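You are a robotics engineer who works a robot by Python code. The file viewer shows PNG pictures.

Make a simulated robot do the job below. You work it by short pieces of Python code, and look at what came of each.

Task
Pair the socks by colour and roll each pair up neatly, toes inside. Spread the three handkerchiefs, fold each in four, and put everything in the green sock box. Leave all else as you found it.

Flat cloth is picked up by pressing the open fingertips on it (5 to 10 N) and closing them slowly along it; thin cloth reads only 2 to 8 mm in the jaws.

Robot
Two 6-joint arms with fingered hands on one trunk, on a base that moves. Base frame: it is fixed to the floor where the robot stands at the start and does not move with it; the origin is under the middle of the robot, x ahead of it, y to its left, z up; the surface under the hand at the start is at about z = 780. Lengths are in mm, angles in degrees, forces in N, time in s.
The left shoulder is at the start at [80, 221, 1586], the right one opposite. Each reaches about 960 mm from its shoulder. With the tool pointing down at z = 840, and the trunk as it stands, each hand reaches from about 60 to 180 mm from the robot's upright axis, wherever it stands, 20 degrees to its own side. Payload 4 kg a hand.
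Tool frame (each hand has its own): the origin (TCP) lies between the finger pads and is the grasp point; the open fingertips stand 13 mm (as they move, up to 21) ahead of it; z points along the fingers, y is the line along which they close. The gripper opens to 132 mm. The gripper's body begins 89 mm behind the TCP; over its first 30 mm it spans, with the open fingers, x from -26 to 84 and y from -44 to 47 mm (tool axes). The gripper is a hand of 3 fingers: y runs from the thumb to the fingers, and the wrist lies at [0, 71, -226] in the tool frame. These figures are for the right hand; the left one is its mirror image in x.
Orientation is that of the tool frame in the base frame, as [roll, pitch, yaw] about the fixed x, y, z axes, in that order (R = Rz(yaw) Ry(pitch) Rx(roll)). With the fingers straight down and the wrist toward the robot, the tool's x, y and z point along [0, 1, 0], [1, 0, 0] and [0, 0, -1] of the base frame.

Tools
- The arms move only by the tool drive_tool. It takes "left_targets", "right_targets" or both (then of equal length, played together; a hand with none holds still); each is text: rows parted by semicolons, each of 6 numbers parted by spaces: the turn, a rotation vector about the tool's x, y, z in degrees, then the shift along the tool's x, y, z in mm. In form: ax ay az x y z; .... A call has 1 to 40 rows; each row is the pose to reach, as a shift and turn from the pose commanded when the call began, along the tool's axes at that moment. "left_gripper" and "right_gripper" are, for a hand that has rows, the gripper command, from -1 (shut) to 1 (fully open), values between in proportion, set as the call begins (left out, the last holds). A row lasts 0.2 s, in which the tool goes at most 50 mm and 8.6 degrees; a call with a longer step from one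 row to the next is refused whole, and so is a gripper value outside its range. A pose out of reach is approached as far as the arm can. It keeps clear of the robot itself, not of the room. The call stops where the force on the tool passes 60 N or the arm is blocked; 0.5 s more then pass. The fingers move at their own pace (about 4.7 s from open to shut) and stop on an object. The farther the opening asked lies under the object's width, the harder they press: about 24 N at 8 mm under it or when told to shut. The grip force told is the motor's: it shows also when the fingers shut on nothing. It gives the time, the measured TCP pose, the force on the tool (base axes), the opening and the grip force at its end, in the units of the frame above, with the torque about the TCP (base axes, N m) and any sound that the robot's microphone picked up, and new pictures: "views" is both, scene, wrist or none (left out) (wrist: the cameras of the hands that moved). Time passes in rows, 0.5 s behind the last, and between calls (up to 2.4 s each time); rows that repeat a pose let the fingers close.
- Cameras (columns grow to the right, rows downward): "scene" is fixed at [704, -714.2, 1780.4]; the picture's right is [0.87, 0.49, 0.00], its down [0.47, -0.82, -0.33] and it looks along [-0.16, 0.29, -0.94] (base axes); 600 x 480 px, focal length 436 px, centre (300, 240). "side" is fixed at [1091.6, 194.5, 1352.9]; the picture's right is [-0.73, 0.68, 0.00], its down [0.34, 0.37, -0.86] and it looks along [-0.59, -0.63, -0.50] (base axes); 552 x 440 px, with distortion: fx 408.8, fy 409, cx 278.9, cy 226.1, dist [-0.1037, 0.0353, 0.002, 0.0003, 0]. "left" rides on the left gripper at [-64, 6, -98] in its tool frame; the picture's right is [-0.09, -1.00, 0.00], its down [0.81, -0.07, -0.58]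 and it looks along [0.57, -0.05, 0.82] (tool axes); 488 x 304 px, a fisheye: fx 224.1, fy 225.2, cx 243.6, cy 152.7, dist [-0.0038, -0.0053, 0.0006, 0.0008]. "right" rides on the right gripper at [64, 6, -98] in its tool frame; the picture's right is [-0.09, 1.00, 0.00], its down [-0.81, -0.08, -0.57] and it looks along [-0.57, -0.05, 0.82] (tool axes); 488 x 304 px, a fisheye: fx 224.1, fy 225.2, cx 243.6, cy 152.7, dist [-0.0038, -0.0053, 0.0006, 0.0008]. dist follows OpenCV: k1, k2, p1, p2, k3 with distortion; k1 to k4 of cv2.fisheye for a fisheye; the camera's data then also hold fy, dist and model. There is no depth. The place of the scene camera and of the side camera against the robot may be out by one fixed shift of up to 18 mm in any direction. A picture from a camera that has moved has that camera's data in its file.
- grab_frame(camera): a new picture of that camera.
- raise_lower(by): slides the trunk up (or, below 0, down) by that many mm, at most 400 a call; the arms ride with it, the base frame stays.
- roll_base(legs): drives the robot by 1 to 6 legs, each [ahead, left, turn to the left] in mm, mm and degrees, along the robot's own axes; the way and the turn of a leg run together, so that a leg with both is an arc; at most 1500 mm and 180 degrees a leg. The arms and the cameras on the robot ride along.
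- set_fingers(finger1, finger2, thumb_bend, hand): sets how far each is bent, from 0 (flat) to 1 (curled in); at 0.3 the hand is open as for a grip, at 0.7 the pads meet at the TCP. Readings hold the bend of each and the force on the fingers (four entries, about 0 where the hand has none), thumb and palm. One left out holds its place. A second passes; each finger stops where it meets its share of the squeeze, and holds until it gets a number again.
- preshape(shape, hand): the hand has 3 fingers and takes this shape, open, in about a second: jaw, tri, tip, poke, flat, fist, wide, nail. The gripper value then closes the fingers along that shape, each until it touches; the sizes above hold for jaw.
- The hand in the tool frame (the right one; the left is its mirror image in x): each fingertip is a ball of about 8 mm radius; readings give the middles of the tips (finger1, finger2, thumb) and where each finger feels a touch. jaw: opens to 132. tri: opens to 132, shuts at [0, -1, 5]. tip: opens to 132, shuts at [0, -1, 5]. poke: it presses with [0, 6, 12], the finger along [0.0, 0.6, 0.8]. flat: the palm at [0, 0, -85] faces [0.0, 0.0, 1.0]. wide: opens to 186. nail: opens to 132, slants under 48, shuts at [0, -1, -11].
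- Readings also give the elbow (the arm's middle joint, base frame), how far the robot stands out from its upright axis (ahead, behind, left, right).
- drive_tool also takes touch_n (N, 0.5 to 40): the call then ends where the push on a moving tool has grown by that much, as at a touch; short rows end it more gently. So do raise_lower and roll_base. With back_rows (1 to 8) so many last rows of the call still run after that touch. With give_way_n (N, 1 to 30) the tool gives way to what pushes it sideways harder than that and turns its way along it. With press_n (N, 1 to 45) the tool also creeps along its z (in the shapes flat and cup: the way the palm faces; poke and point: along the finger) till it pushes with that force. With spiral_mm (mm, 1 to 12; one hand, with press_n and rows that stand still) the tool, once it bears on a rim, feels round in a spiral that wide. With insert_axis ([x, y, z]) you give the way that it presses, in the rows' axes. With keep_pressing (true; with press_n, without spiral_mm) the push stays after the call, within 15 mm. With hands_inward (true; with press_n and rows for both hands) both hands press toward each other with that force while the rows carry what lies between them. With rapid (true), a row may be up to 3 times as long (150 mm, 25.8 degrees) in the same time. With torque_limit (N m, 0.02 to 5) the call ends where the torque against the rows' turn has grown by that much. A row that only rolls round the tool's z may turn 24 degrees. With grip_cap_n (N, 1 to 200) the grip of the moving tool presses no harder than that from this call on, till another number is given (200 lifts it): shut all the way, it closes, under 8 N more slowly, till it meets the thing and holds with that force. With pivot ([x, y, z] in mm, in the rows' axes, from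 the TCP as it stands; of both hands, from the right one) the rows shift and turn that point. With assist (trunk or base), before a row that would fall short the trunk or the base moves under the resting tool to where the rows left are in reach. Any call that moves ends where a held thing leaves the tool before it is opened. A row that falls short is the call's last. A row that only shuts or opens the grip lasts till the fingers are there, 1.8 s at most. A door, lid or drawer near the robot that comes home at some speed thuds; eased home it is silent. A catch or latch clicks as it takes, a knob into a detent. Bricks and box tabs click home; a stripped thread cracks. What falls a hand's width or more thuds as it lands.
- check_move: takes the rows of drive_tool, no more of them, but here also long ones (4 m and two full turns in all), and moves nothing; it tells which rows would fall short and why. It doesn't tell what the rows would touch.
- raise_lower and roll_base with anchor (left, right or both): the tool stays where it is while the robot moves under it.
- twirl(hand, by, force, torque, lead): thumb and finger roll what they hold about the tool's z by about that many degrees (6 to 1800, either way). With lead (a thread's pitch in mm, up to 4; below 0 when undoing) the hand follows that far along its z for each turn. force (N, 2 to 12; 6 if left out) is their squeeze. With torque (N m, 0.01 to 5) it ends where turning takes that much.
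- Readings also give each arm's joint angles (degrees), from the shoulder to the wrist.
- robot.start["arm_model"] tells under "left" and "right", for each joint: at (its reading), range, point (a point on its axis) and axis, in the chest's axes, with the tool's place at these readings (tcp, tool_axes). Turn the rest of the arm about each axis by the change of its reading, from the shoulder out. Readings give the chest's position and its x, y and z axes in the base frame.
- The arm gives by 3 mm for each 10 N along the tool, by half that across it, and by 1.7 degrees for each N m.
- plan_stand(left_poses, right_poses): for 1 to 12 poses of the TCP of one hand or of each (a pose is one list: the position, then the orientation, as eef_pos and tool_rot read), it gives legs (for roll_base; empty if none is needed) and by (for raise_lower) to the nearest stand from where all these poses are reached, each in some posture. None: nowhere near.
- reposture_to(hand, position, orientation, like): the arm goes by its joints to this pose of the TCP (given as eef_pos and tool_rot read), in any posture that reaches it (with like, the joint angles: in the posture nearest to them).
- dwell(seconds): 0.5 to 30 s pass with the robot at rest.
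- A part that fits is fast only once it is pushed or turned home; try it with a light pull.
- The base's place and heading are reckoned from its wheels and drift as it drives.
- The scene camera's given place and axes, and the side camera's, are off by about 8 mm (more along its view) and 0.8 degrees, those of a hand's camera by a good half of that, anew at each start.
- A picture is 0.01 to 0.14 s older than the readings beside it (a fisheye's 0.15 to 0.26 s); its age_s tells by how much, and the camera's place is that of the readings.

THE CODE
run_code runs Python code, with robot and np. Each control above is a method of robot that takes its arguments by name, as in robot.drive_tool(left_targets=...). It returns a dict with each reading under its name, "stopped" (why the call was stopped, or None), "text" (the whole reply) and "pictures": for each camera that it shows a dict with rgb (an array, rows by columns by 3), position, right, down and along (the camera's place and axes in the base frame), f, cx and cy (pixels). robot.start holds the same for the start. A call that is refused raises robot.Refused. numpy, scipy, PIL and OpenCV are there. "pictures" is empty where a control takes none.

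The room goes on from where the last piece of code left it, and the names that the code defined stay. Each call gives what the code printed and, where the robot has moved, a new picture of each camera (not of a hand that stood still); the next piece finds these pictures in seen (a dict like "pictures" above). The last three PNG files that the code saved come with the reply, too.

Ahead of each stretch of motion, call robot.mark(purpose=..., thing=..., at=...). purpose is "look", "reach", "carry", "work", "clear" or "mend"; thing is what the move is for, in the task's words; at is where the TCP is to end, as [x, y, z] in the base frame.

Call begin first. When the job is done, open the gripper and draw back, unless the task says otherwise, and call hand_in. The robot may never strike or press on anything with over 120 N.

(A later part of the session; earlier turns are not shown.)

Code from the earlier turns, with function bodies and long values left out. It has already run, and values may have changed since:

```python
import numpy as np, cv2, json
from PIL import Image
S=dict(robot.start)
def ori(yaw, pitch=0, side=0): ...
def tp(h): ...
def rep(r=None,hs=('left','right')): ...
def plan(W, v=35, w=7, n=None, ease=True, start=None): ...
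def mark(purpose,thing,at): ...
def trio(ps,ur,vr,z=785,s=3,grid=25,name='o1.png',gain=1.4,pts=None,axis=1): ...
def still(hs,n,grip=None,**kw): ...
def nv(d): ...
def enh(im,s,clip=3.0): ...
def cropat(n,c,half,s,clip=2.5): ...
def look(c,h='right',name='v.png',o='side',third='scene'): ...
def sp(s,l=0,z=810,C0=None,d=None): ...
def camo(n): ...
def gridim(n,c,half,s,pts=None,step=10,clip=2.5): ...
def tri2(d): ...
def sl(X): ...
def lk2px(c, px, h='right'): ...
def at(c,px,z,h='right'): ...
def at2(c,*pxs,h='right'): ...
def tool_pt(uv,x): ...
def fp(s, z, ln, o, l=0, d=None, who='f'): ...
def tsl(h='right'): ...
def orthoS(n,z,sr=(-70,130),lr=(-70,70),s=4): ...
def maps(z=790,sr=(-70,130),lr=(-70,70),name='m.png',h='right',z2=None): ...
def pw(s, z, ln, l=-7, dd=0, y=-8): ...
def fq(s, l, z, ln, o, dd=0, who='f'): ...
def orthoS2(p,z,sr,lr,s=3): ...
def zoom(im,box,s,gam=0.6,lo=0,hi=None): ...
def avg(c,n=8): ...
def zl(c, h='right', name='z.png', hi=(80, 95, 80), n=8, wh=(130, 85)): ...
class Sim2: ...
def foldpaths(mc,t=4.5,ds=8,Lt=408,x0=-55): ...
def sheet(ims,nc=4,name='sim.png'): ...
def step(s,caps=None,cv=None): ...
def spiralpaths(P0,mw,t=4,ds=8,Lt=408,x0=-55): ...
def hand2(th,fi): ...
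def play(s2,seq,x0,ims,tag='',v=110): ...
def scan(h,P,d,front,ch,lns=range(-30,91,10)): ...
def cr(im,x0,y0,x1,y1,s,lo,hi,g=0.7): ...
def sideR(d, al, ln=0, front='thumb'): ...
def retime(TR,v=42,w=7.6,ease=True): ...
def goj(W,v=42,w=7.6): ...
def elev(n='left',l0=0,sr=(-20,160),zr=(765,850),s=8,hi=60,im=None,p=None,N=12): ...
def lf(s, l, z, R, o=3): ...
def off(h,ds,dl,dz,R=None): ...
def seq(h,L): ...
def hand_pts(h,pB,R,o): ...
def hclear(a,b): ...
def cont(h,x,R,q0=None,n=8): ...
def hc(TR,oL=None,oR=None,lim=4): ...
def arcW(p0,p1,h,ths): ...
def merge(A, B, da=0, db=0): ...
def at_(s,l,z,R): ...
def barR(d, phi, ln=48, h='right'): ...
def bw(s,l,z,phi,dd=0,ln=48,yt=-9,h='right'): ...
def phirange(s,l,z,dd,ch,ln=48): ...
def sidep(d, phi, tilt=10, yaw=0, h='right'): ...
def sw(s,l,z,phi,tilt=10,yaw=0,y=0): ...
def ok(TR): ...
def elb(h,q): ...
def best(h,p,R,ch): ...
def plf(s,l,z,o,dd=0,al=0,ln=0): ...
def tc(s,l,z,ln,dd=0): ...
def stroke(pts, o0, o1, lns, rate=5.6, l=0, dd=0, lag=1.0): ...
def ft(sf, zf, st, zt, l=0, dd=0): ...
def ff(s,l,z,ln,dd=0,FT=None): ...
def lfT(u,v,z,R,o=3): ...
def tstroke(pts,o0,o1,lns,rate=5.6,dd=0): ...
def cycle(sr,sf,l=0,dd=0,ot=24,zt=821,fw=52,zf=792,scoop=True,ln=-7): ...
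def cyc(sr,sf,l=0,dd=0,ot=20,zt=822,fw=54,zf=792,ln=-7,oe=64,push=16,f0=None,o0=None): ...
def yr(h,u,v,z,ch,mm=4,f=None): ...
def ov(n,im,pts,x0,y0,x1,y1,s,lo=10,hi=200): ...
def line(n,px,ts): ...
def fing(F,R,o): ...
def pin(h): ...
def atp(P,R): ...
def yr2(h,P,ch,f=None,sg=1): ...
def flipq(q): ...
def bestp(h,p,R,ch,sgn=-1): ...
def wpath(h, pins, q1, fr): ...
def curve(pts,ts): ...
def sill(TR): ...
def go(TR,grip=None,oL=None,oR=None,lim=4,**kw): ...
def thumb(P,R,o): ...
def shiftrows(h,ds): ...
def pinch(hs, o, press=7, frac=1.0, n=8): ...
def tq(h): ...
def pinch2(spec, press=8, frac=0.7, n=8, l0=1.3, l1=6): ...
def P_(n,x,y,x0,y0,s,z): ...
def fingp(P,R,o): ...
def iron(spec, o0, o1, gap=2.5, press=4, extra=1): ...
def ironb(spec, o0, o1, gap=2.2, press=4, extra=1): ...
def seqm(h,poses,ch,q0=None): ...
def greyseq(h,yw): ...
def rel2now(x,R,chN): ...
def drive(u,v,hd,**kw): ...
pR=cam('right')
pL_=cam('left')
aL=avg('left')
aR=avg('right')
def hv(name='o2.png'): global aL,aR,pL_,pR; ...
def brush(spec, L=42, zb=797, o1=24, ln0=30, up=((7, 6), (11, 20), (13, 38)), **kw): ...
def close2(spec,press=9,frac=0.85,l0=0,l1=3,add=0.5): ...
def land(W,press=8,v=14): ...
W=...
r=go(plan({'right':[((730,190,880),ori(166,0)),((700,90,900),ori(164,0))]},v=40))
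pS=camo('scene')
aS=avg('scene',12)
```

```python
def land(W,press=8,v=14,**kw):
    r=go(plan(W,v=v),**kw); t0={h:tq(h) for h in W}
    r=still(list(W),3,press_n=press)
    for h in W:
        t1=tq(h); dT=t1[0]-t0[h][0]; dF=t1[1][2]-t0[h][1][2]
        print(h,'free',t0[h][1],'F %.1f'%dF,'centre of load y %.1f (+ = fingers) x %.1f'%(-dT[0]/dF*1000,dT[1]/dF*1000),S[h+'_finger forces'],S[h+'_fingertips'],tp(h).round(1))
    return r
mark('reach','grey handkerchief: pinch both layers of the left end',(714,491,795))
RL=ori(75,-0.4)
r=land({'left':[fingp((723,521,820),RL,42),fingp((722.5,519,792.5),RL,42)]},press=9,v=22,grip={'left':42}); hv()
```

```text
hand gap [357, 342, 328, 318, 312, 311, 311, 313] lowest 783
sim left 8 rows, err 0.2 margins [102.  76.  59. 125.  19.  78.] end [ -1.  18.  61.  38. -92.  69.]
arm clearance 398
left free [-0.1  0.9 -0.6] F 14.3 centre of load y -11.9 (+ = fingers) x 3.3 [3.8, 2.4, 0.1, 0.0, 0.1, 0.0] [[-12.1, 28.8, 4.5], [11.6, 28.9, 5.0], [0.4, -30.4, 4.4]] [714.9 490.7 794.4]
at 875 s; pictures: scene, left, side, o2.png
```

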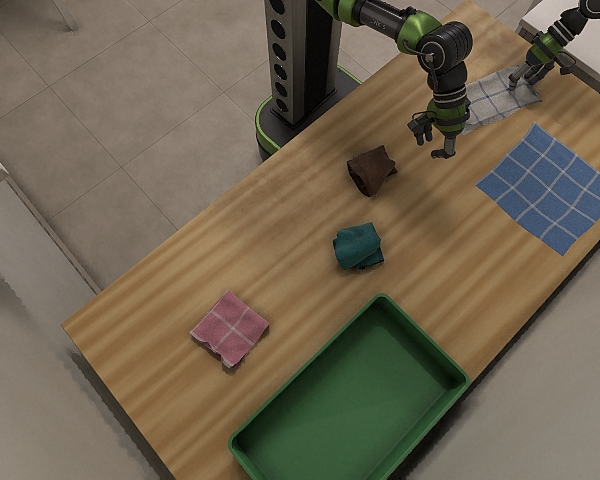

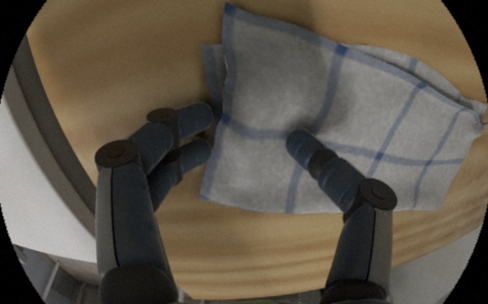

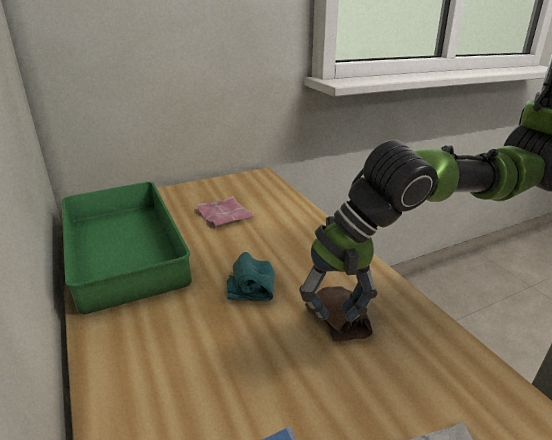

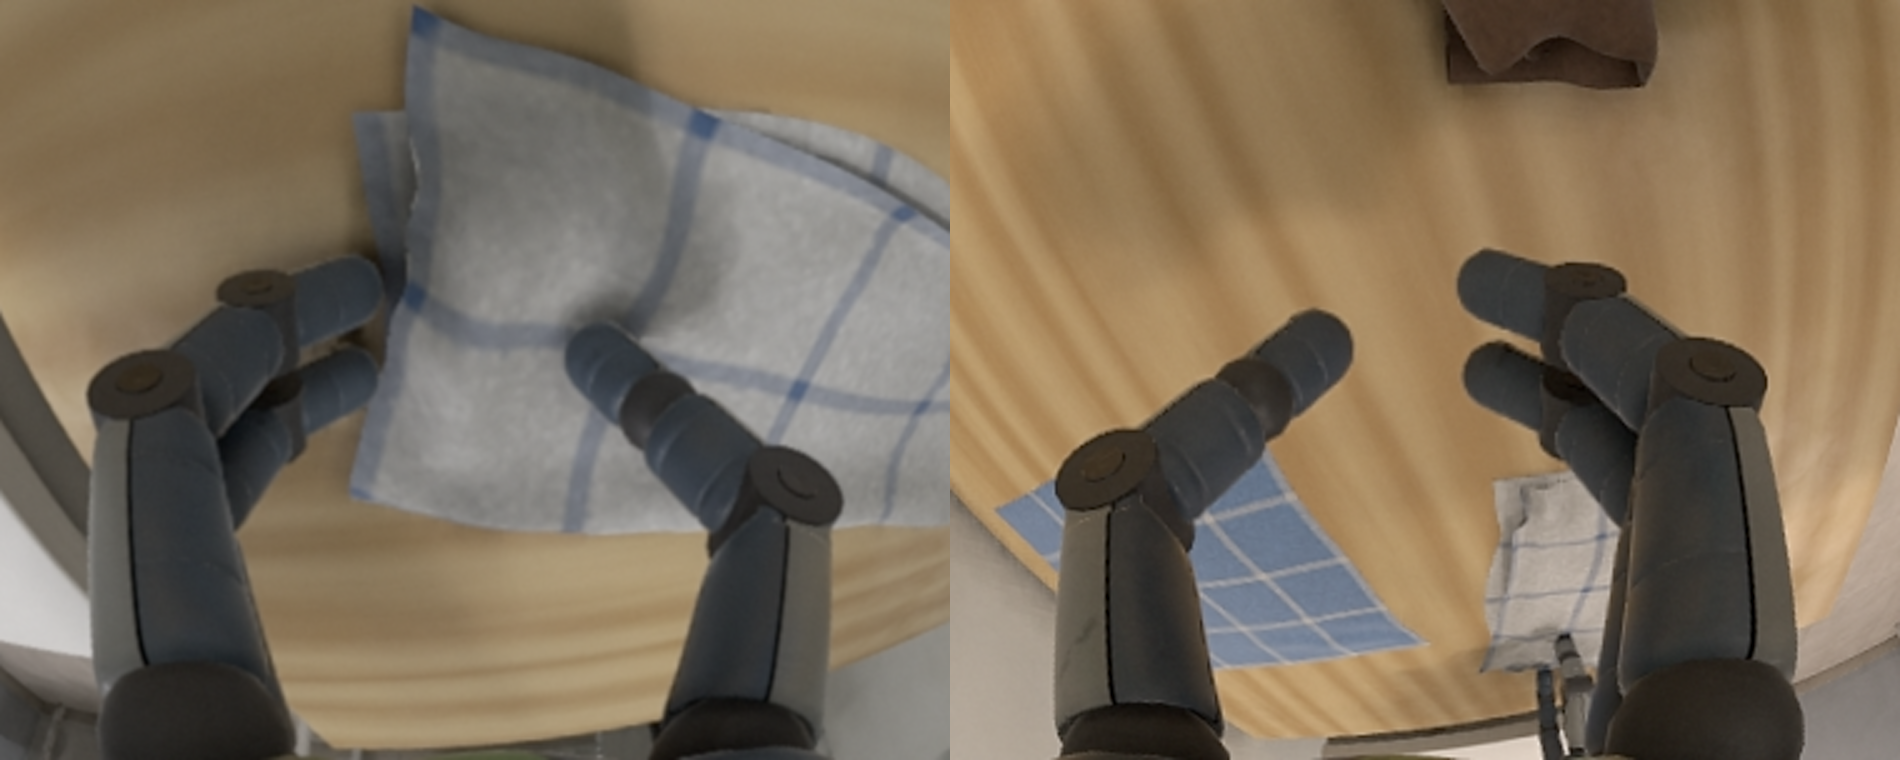

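```python
r=close2({'left':(75,42)},l0=-0.6,add=0.4); rep(r,('left',)); hv(); print(pin('left'))
```

```text
sim left 10 rows, err 0.0 margins [104.  83.  57. 125.  23. 102.] end [ -3.  17.  61.  39. -91.  70.]
arm clearance 378
  > left joints allow a turn about the tool's z of: [250.0, -90.0]
left T [711.9 472.2 795.3] yaw 75 z [-0.   -0.01 -1.  ] F [0.3 4.2 9.6] open 0.3 grip 0.4 tips [[-12.1, 8.5, 5.4], [11.4, 7.1, 5.2], [0.2, -12.2, 2.9]] ff [0.0, 6.2, 0.1, 0.0, 0.0, 0.0] q [ -3.  17.  62.  39. -91.  70.]
t 877.8 chest [ 193.  312. 1475.] [272.4, 244.4, -13.4]
[711.93515466 472.13384315 790.80046605]
at 878 s; pictures: scene, left, side, o2.png
```

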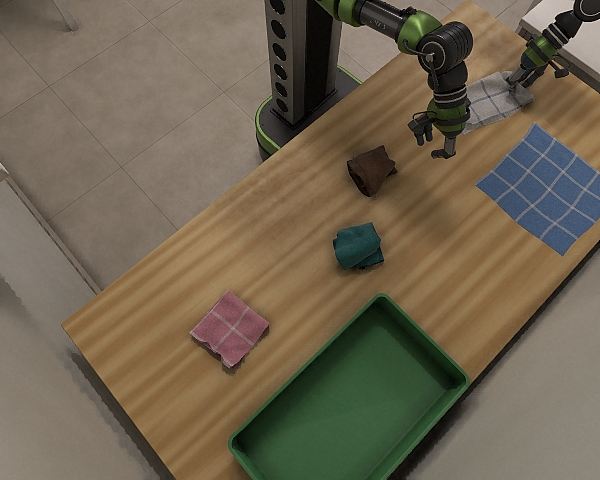

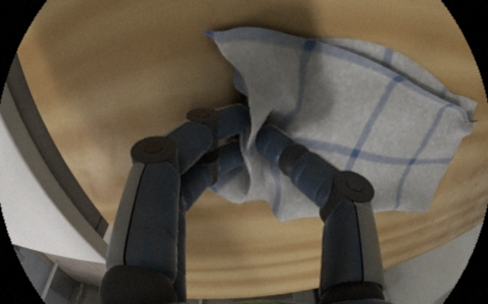

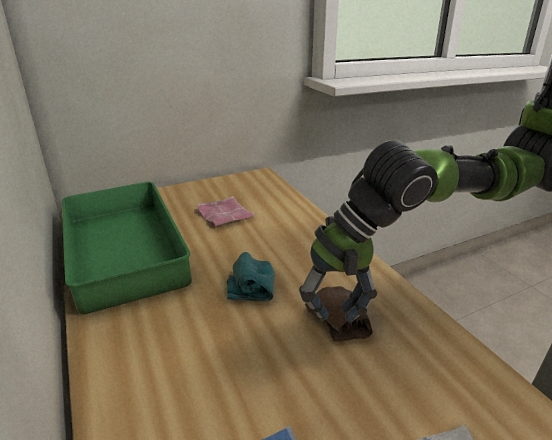

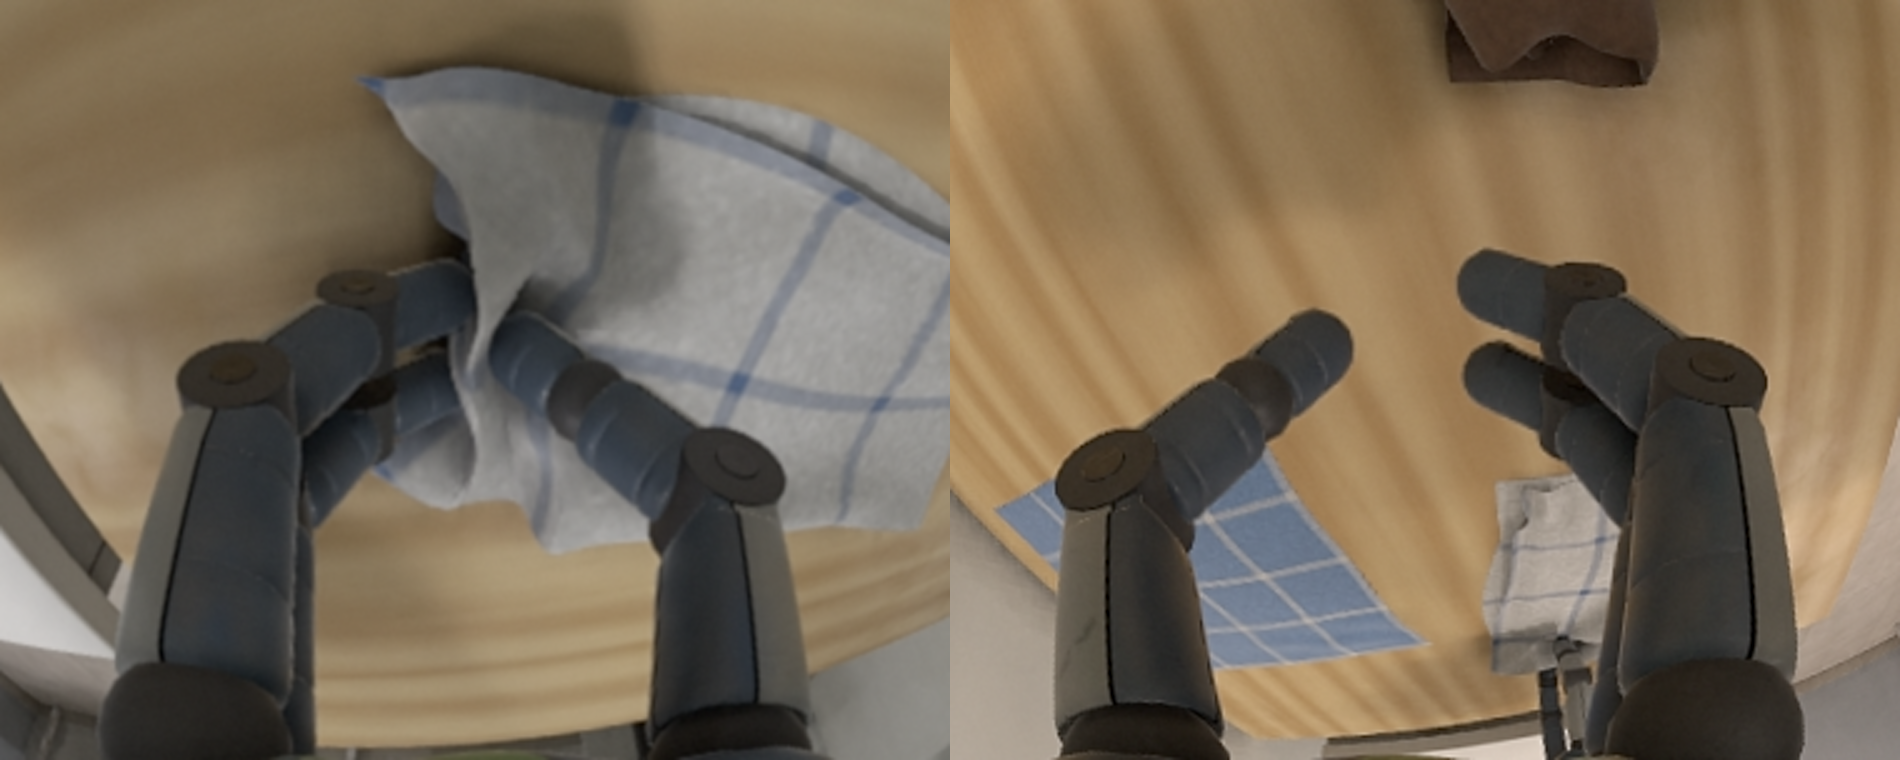

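```python
r=still(['left'],2,grip={'left':0}); print(S['left_opening'],S['left_finger_force'],S['left_fingertips'])
d74=np.array([np.cos(np.radians(74)),np.sin(np.radians(74)),0]); P=pin('left'); assert abs(P[0]-712)<8 and abs(P[1]-472)<8
if S['left_finger_force']>15:
    mark('work','grey handkerchief: fold it in four',(706,452,843))
    r=go(plan({'left':[atp(P-2*d74+[0,0,18],ori(75,2)),atp(P-20*d74+[0,0,48],ori(75,6))]},v=15)); rep(r,('left',))
hv(); pS=camo('scene'); aS=avg('scene',12)
Image.fromarray(np.concatenate([cr(aS,440,20,570,150,6,0,255,0.8),cr(aR,260,180,365,288,780/108,0,255,0.8)[:780]],1)).save('o1.png')
```

```text
2.0 23.8 [[-11.7, 7.3, 5.5], [11.9, 4.8, 4.9], [0.6, -9.4, 3.0]]
hand gap [298, 293, 287, 278, 267, 261] lowest 785
sim left 6 rows, err 0.2 margins [ 98.  79.  61. 126.  20.  91.] end [ -9.  13.  76.  33. -95.  81.]
arm clearance 347
  > left joints allow a turn about the tool's z of: [40.0, -80.0]
left T [703.9 450.7 839. ] yaw 75 z [ 0.02  0.1  -0.99] F [-0.4  0.7 -0.5] open 2.0 grip 23.8 tips [[-11.7, 7.3, 5.5], [11.9, 4.8, 4.9], [0.6, -9.4, 3.0]] ff [0.0, 0.1, 0.0, 0.1, 0.1, 0.0] q [ -9.  13.  76.  34. -94.  82.]
t 880.2 chest [ 194.  312. 1475.] [272.3, 244.3, -13.4]
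at 880 s; pictures: scene, left, side, o2.png, o1.png
```

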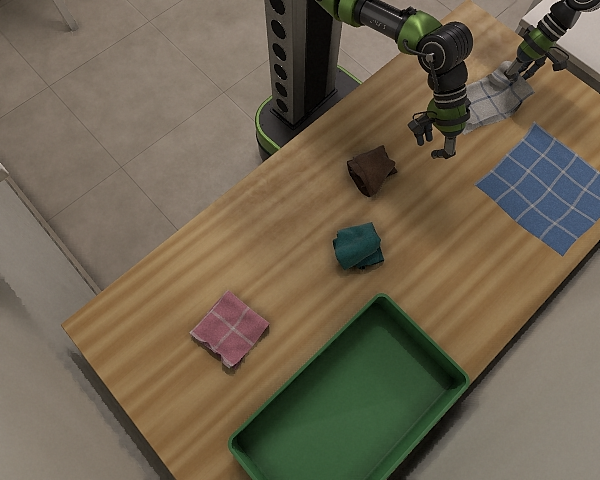

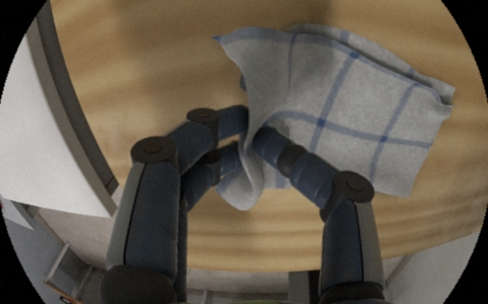

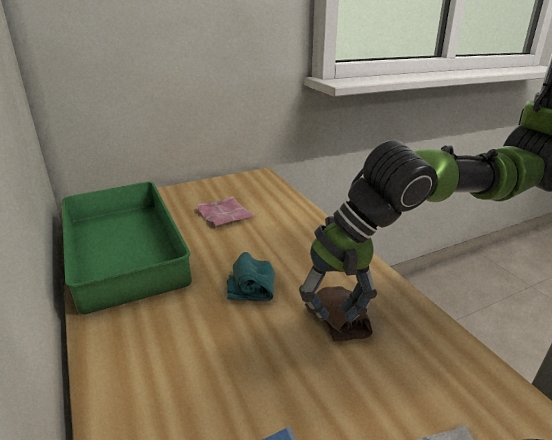

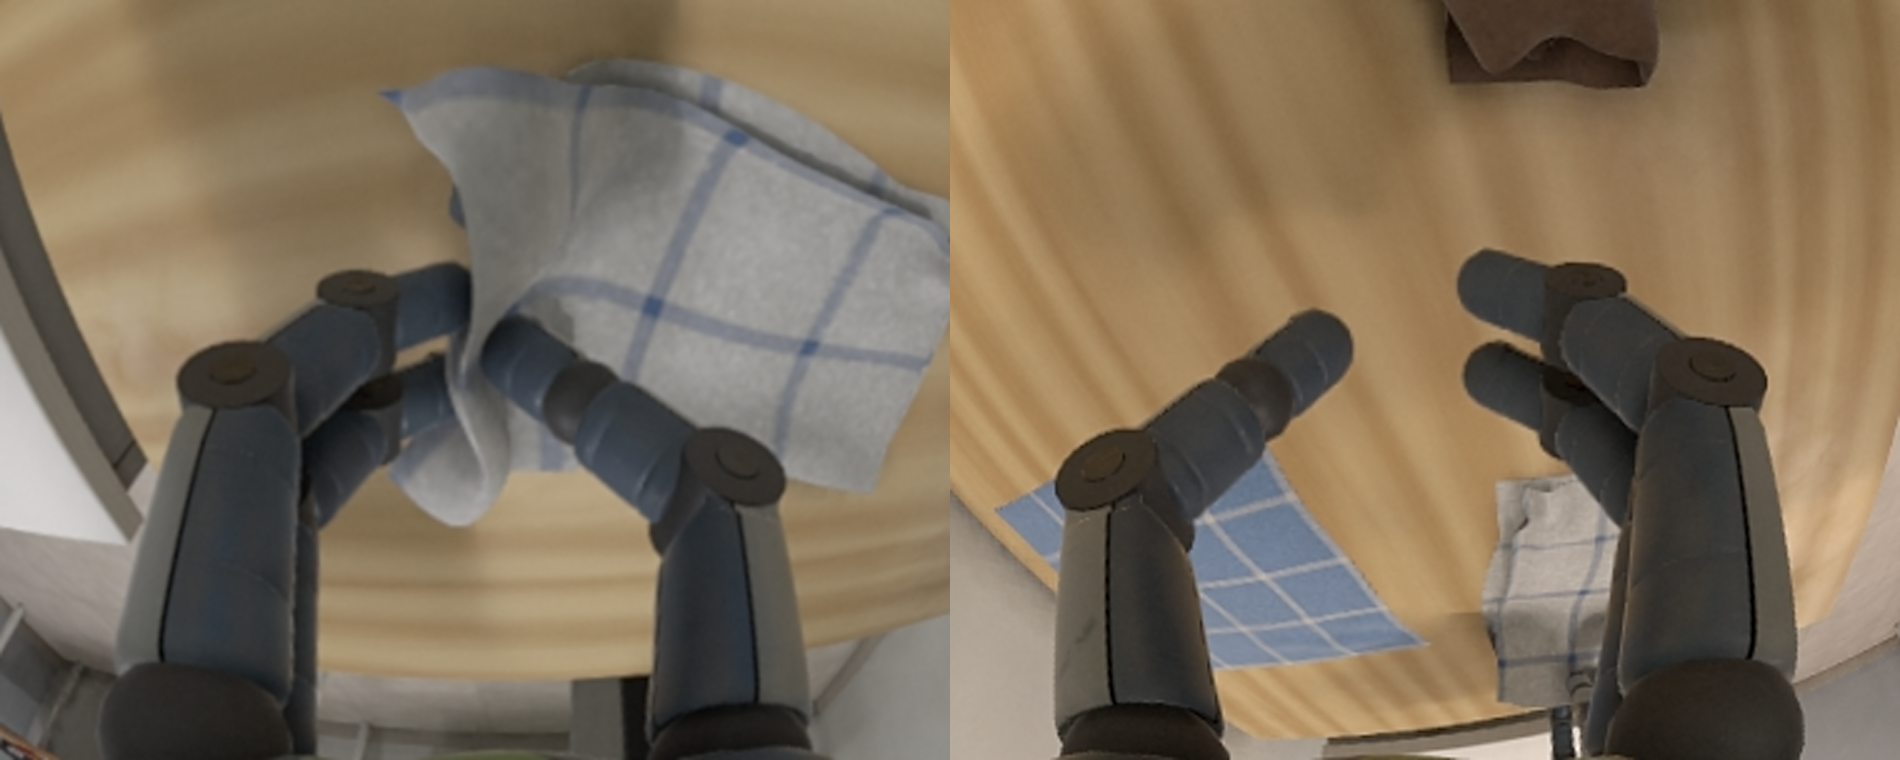

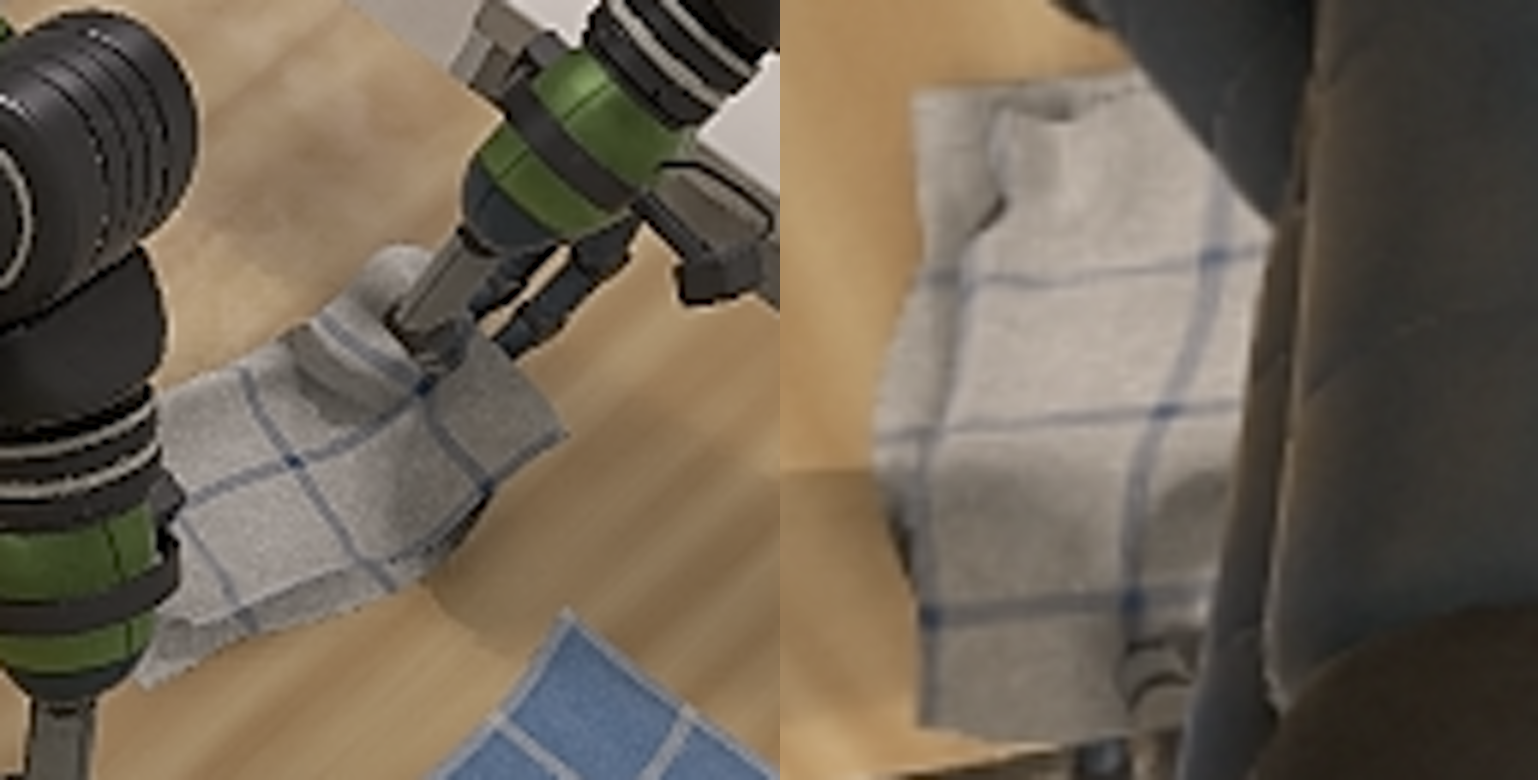

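```python
trio([dict(pS,rgb=aS),dict(pL_,rgb=aL),dict(pR,rgb=aR)],(560,810),(220,530),z=783,s=2.05,grid=25,name='o1.png',gain=1.2)
```

```text
at 880 s; pictures: o1.png
```

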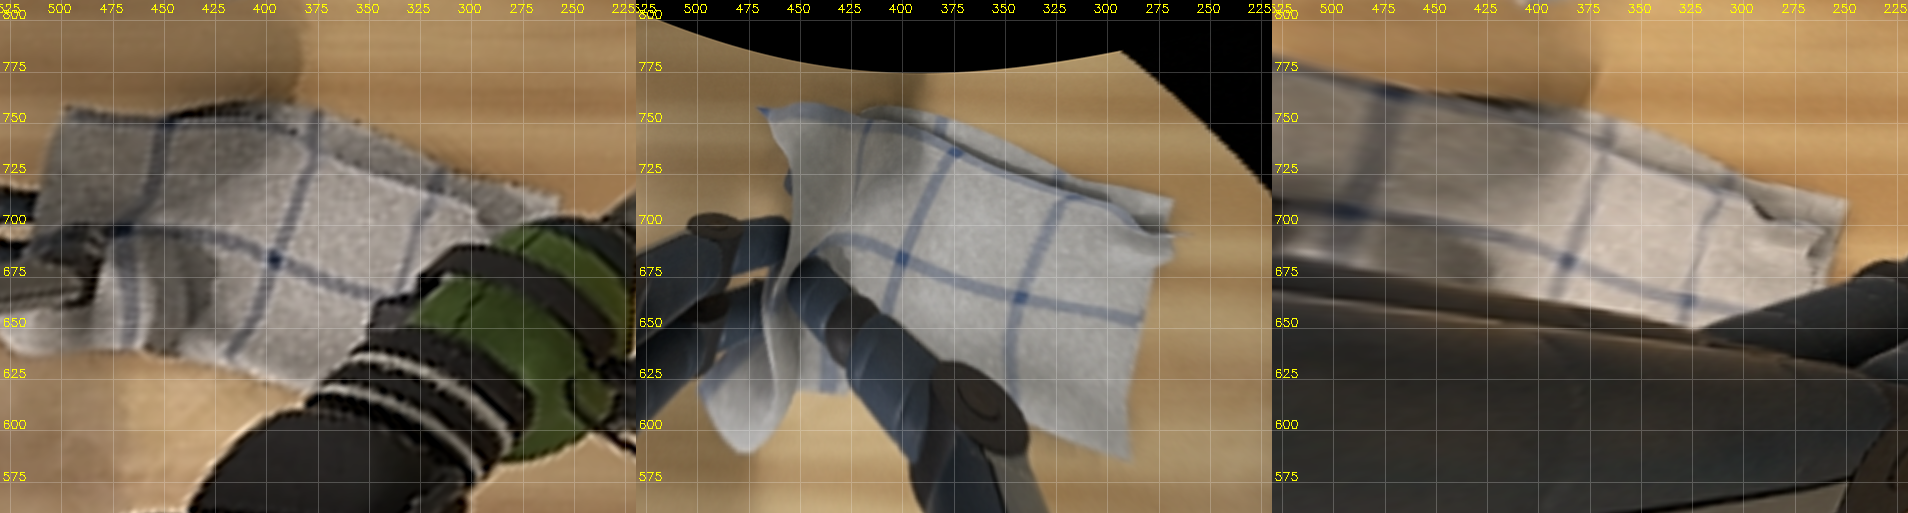

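```python
mark('work','grey handkerchief: fold it in four',(663,317,808))
M=np.array([683.,394,783]); d=-np.array([np.cos(np.radians(75)),np.sin(np.radians(75)),0])
arc=[(-32,70,9),(0,79,13),(26,74,18),(51,54,24),(70,33,30),(77,22,33)]
W={'left':[atp(M+d*s+[0,0,dz],ori(75,ln)) for s,dz,ln in arc],'right':[((700-i*3,90-i*12,900+i*2),ori(164-i*0.5,0)) for i in range(1,7)]}
TR=plan(W,v=20); r=go(TR); rep(r,('left',))
hv(); pS=camo('scene'); aS=avg('scene',12)
trio([dict(pS,rgb=aS),dict(pL_,rgb=aL),dict(pR,rgb=aR)],(560,790),(220,460),z=786,s=2.6,grid=25,name='o1.png',gain=1.2)
```

```text
hand gap [254, 241, 225, 207, 189, 171, 157, 148, 140, 130, 127] lowest 790
sim left 11 rows, err 0.1 margins [ 68.  76.  61. 131.  20.  62.] end [-39.  18.  63.   7. -78. 110.]
sim right 11 rows, err 0.1 margins [ 94.  59.  38. 152.  52.   2.] end [  13.   -7.  109.   -7.  -63. -170.]
arm clearance 232
  > left joints allow a turn about the tool's z of: [60.0, -50.0]
  > right joints allow a turn about the tool's z of: [90.0, 0.0]
left T [662.4 317.6 808.5] yaw 75 z [ 0.14  0.52 -0.84] F [-1.3 -0.7  0.3] open 1.7 grip 23.6 tips [[-12.2, 8.6, 5.6], [11.9, 4.8, 4.9], [0.6, -9.4, 3.0]] ff [0.0, 0.0, 0.1, 0.0, 0.1, 0.0] q [-39.  17.  64.   7. -79. 110.]
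t 883.8 chest [ 193.  311. 1475.] [272.3, 244.3, -13.4]
at 884 s; pictures: scene, right, left, side, o2.png, o1.png
```

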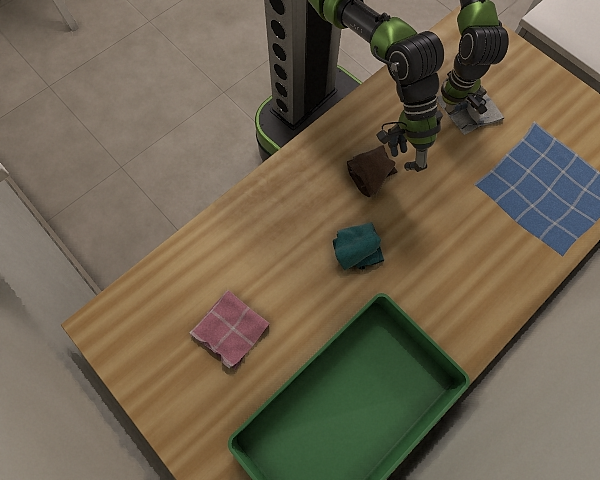

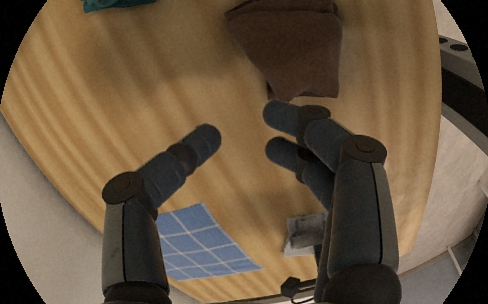

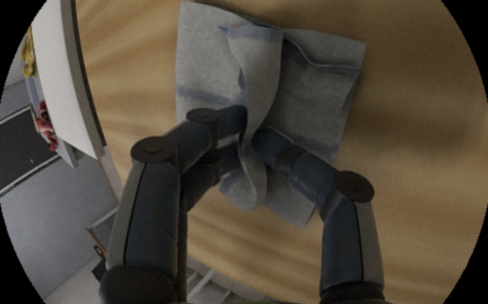

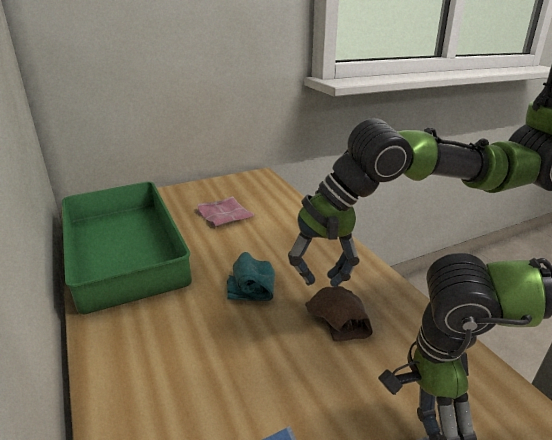

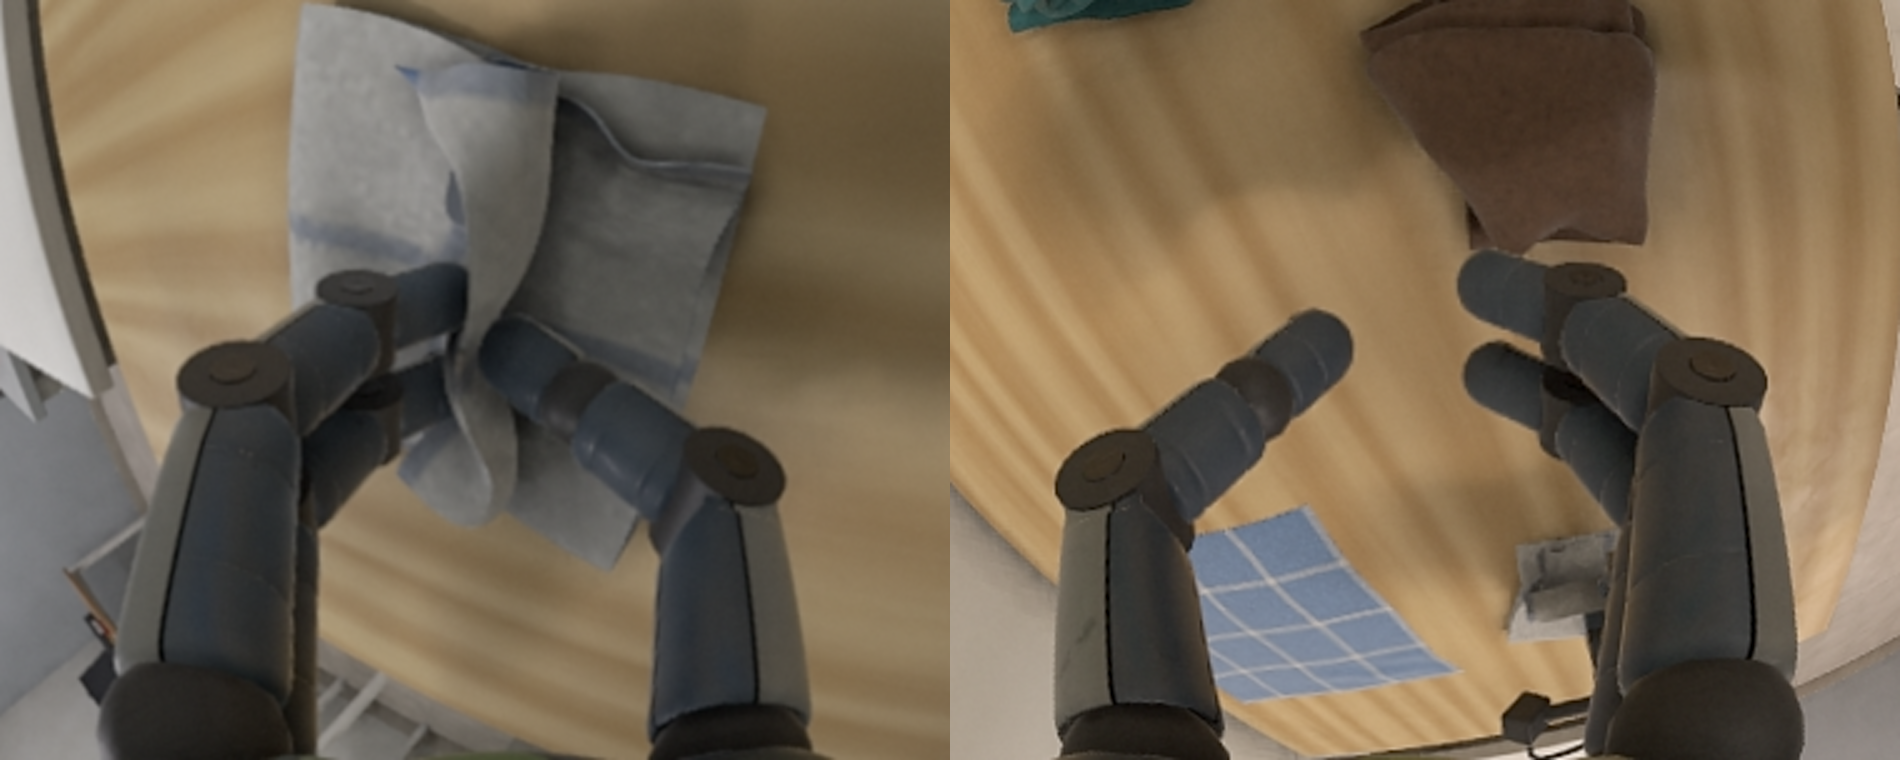

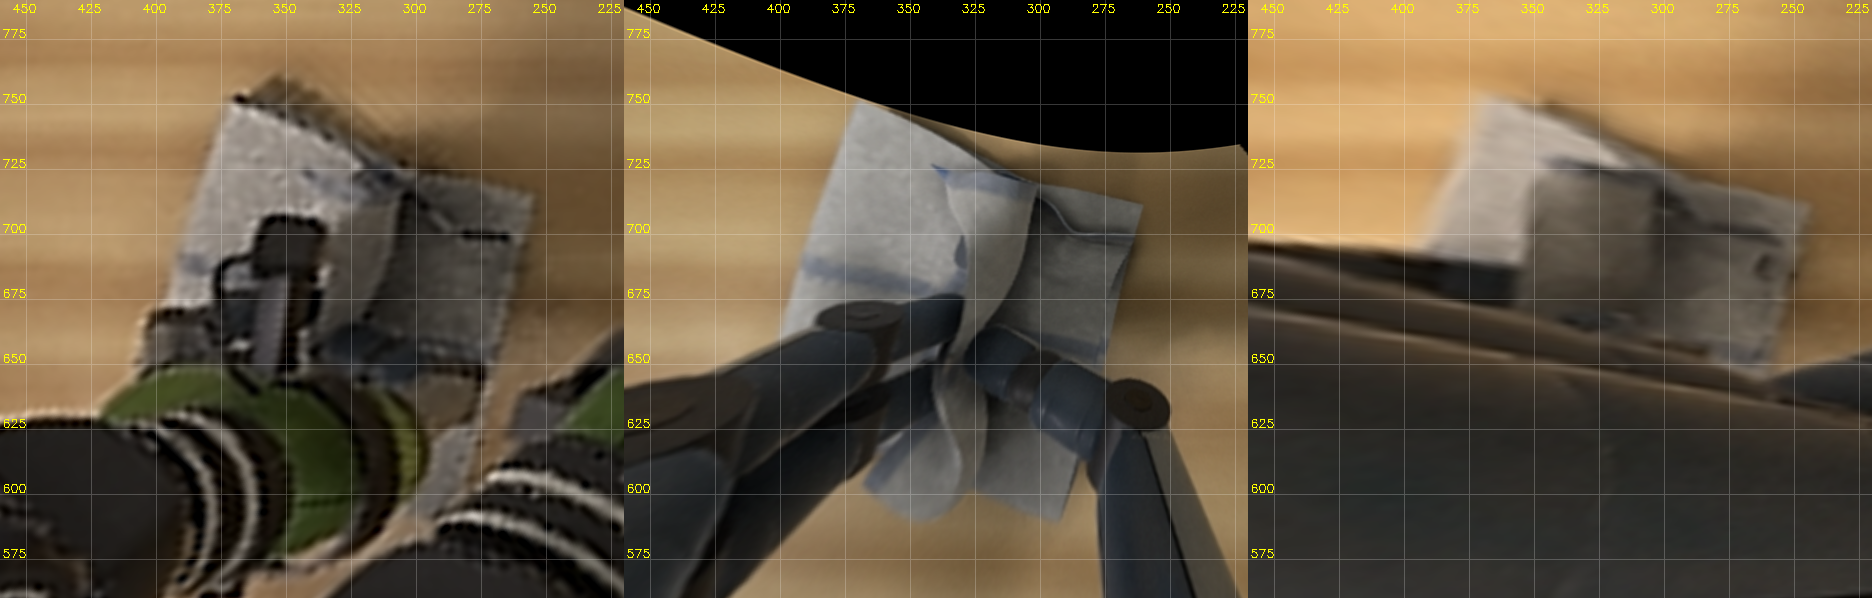

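```python
mark('work','grey handkerchief: lay the hem flat and let go',(635,212,840))
r=brush({'left':75},L=78,zb=797.5,ln0=33); rep(r,('left',))
hv(); pS=camo('scene'); aS=avg('scene',12)
trio([dict(pS,rgb=aS),dict(pL_,rgb=aL),dict(pR,rgb=aR)],(550,780),(190,430),z=786,s=2.6,grid=25,name='o1.png',gain=1.2)
```

```text
hand gap [143, 159, 168, 178, 189, 202, 199, 192, 185, 178, 171, 164, 157, 150, 143, 136, 128, 123, 119] lowest 784
sim left 19 rows, err 0.2 margins [ 70.  79.  63. 118.  35.  66.] end [-33.  14.  73.  45. -77.  98.]
arm clearance 198
  > left joints allow a turn about the tool's z of: [90.0, -60.0]
left T [636.2 218.6 841.8] yaw 75 z [-0.02 -0.08 -1.  ] F [-0.1  1.2 -1. ] open 24.1 grip 0.1 tips [[-12.7, 20.7, 4.8], [12.1, 20.3, 6.9], [-0.1, -21.1, 3.7]] ff [0.1, 0.0, 0.0, 0.0, 0.1, 0.1] q [-33.  13.  74.  44. -77.  98.]
t 888.1 chest [ 193.  311. 1475.] [272.3, 244.3, -13.4]
at 888 s; pictures: scene, left, side, o2.png, o1.png
```

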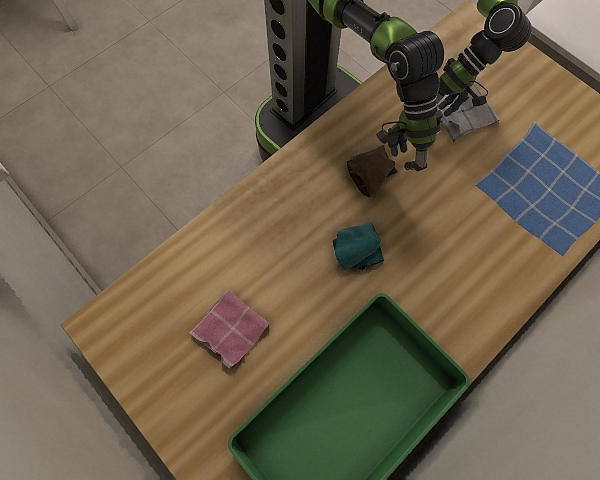

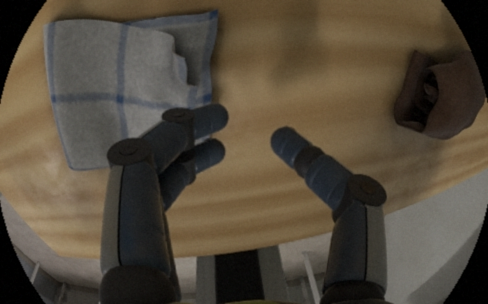

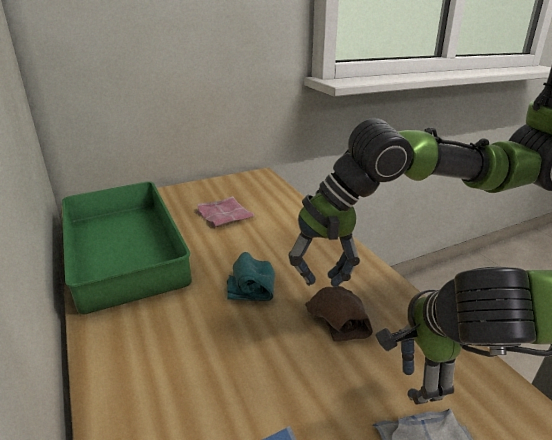

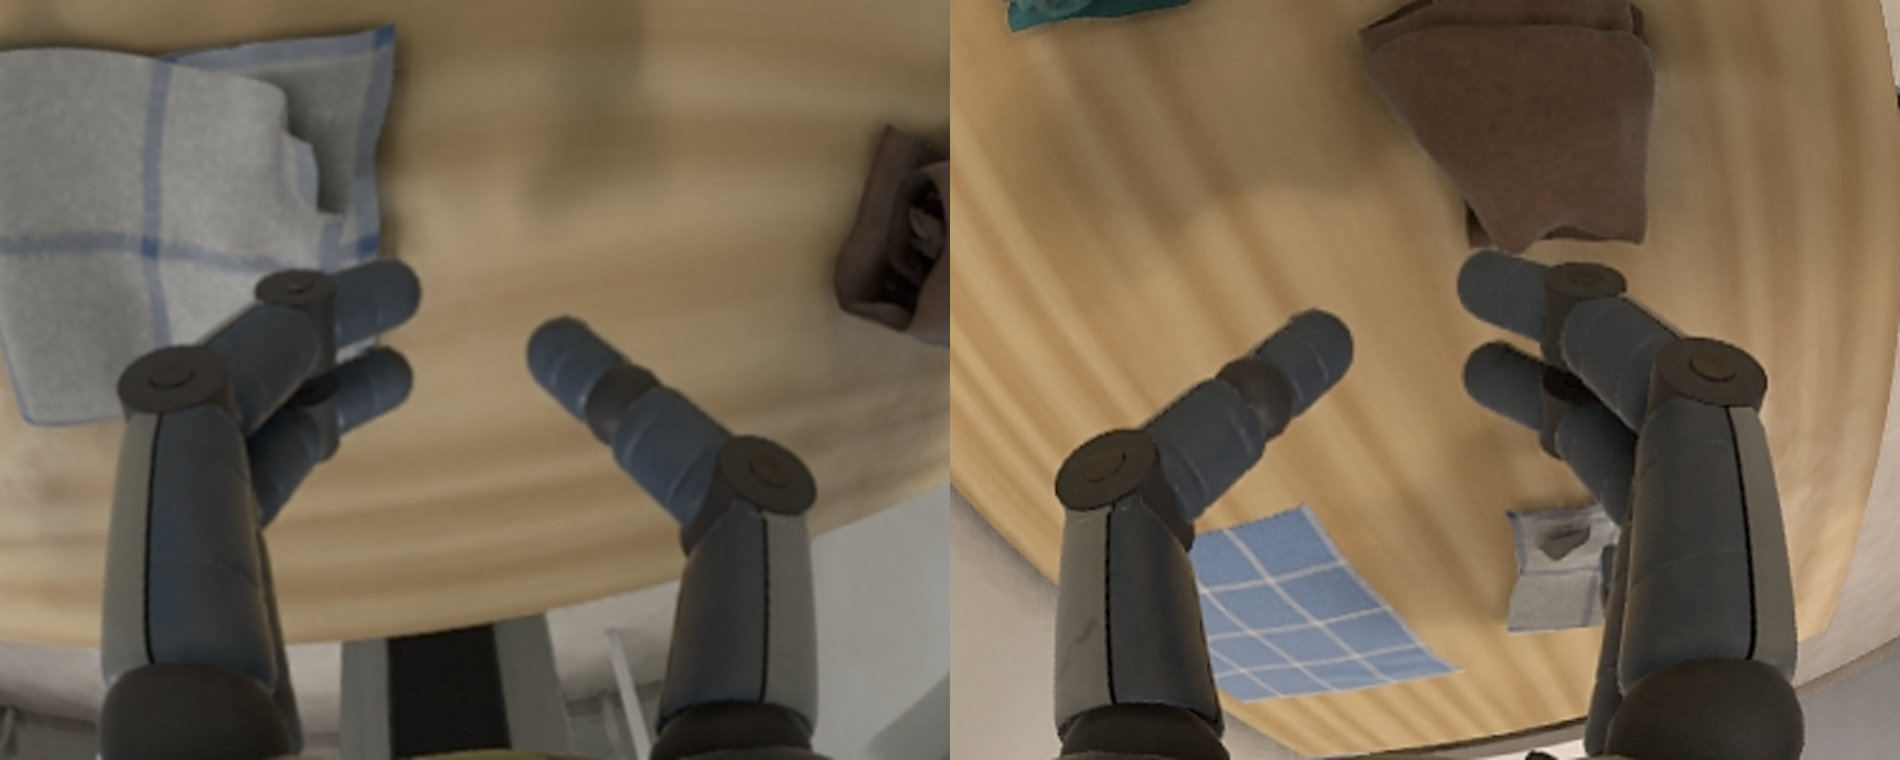

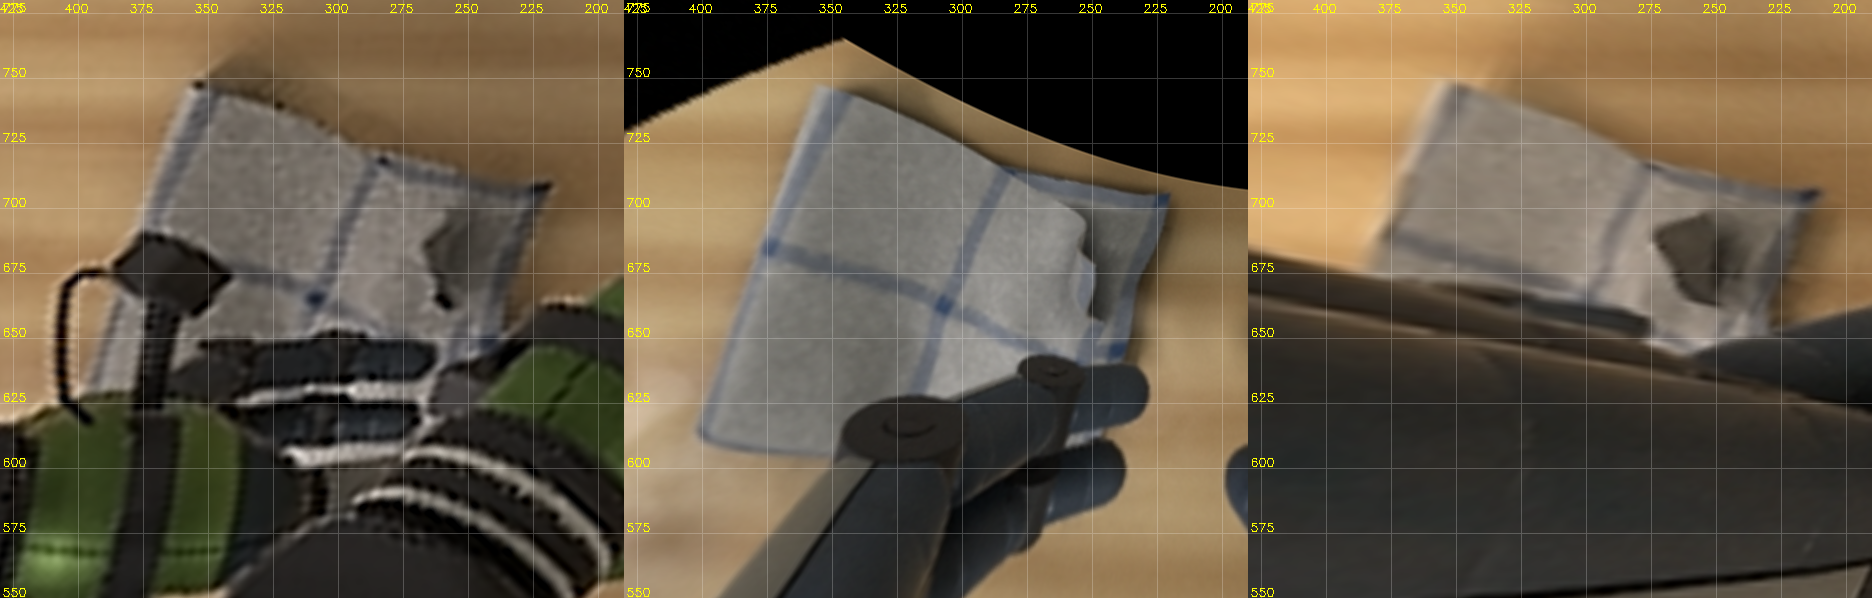

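```python
mark('work','grey handkerchief: smooth the raised corner down',(688,291,796))
R=ori(75,-4)
r=go(plan({'left':[((668,268,842),R),fingp((692,303,822),R,4),fingp((692,303,794.5),R,4)]},v=22),grip={'left':4}); 
r=still(['left'],3,press_n=4); print(tp('left'),tq('left'),S['left_opening'])
r=iron({'left':75},4,{'left':66},gap=2.5); rep(r,('left',))
hv()
```

```text
hand gap [123, 135, 149, 163, 181, 191, 194, 197] lowest 784
sim left 8 rows, err 0.3 margins [ 75.  80.  57. 119.  33.  74.] end [-23.  19.  59.  45. -78.  84.]
arm clearance 205
[689.6118913  293.96598336 796.5       ] (array([ 0.145, -0.092, -0.033]), array([0.3, 2.1, 3.5])) 4.6
hand gap [188, 185, 182, 179, 176, 174, 171, 169, 166, 163, 161, 160, 160] lowest 781
sim left 13 rows, err 0.2 margins [ 79.  85.  55. 120.  38.  84.] end [-28.  20.  57.  42. -74.  88.]
arm clearance 243
  > left joints allow a turn about the tool's z of: [70.0, -60.0]
left T [681.8 262.2 796.5] yaw 75 z [-0.   -0.01 -1.  ] F [-0.3  0.6  3.5] open 65.3 grip 0.0 tips [[-12.6, 40.1, 5.6], [12.8, 41.4, 4.9], [-0.3, -42.2, 3.6]] ff [0.0, 0.0, 0.1, 0.0, 0.0, 0.1] q [-28.  19.  58.  42. -74.  89.]
t 894.5 chest [ 193.  311. 1475.] [272.3, 244.3, -13.4]
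at 895 s; pictures: scene, left, side, o2.png
```

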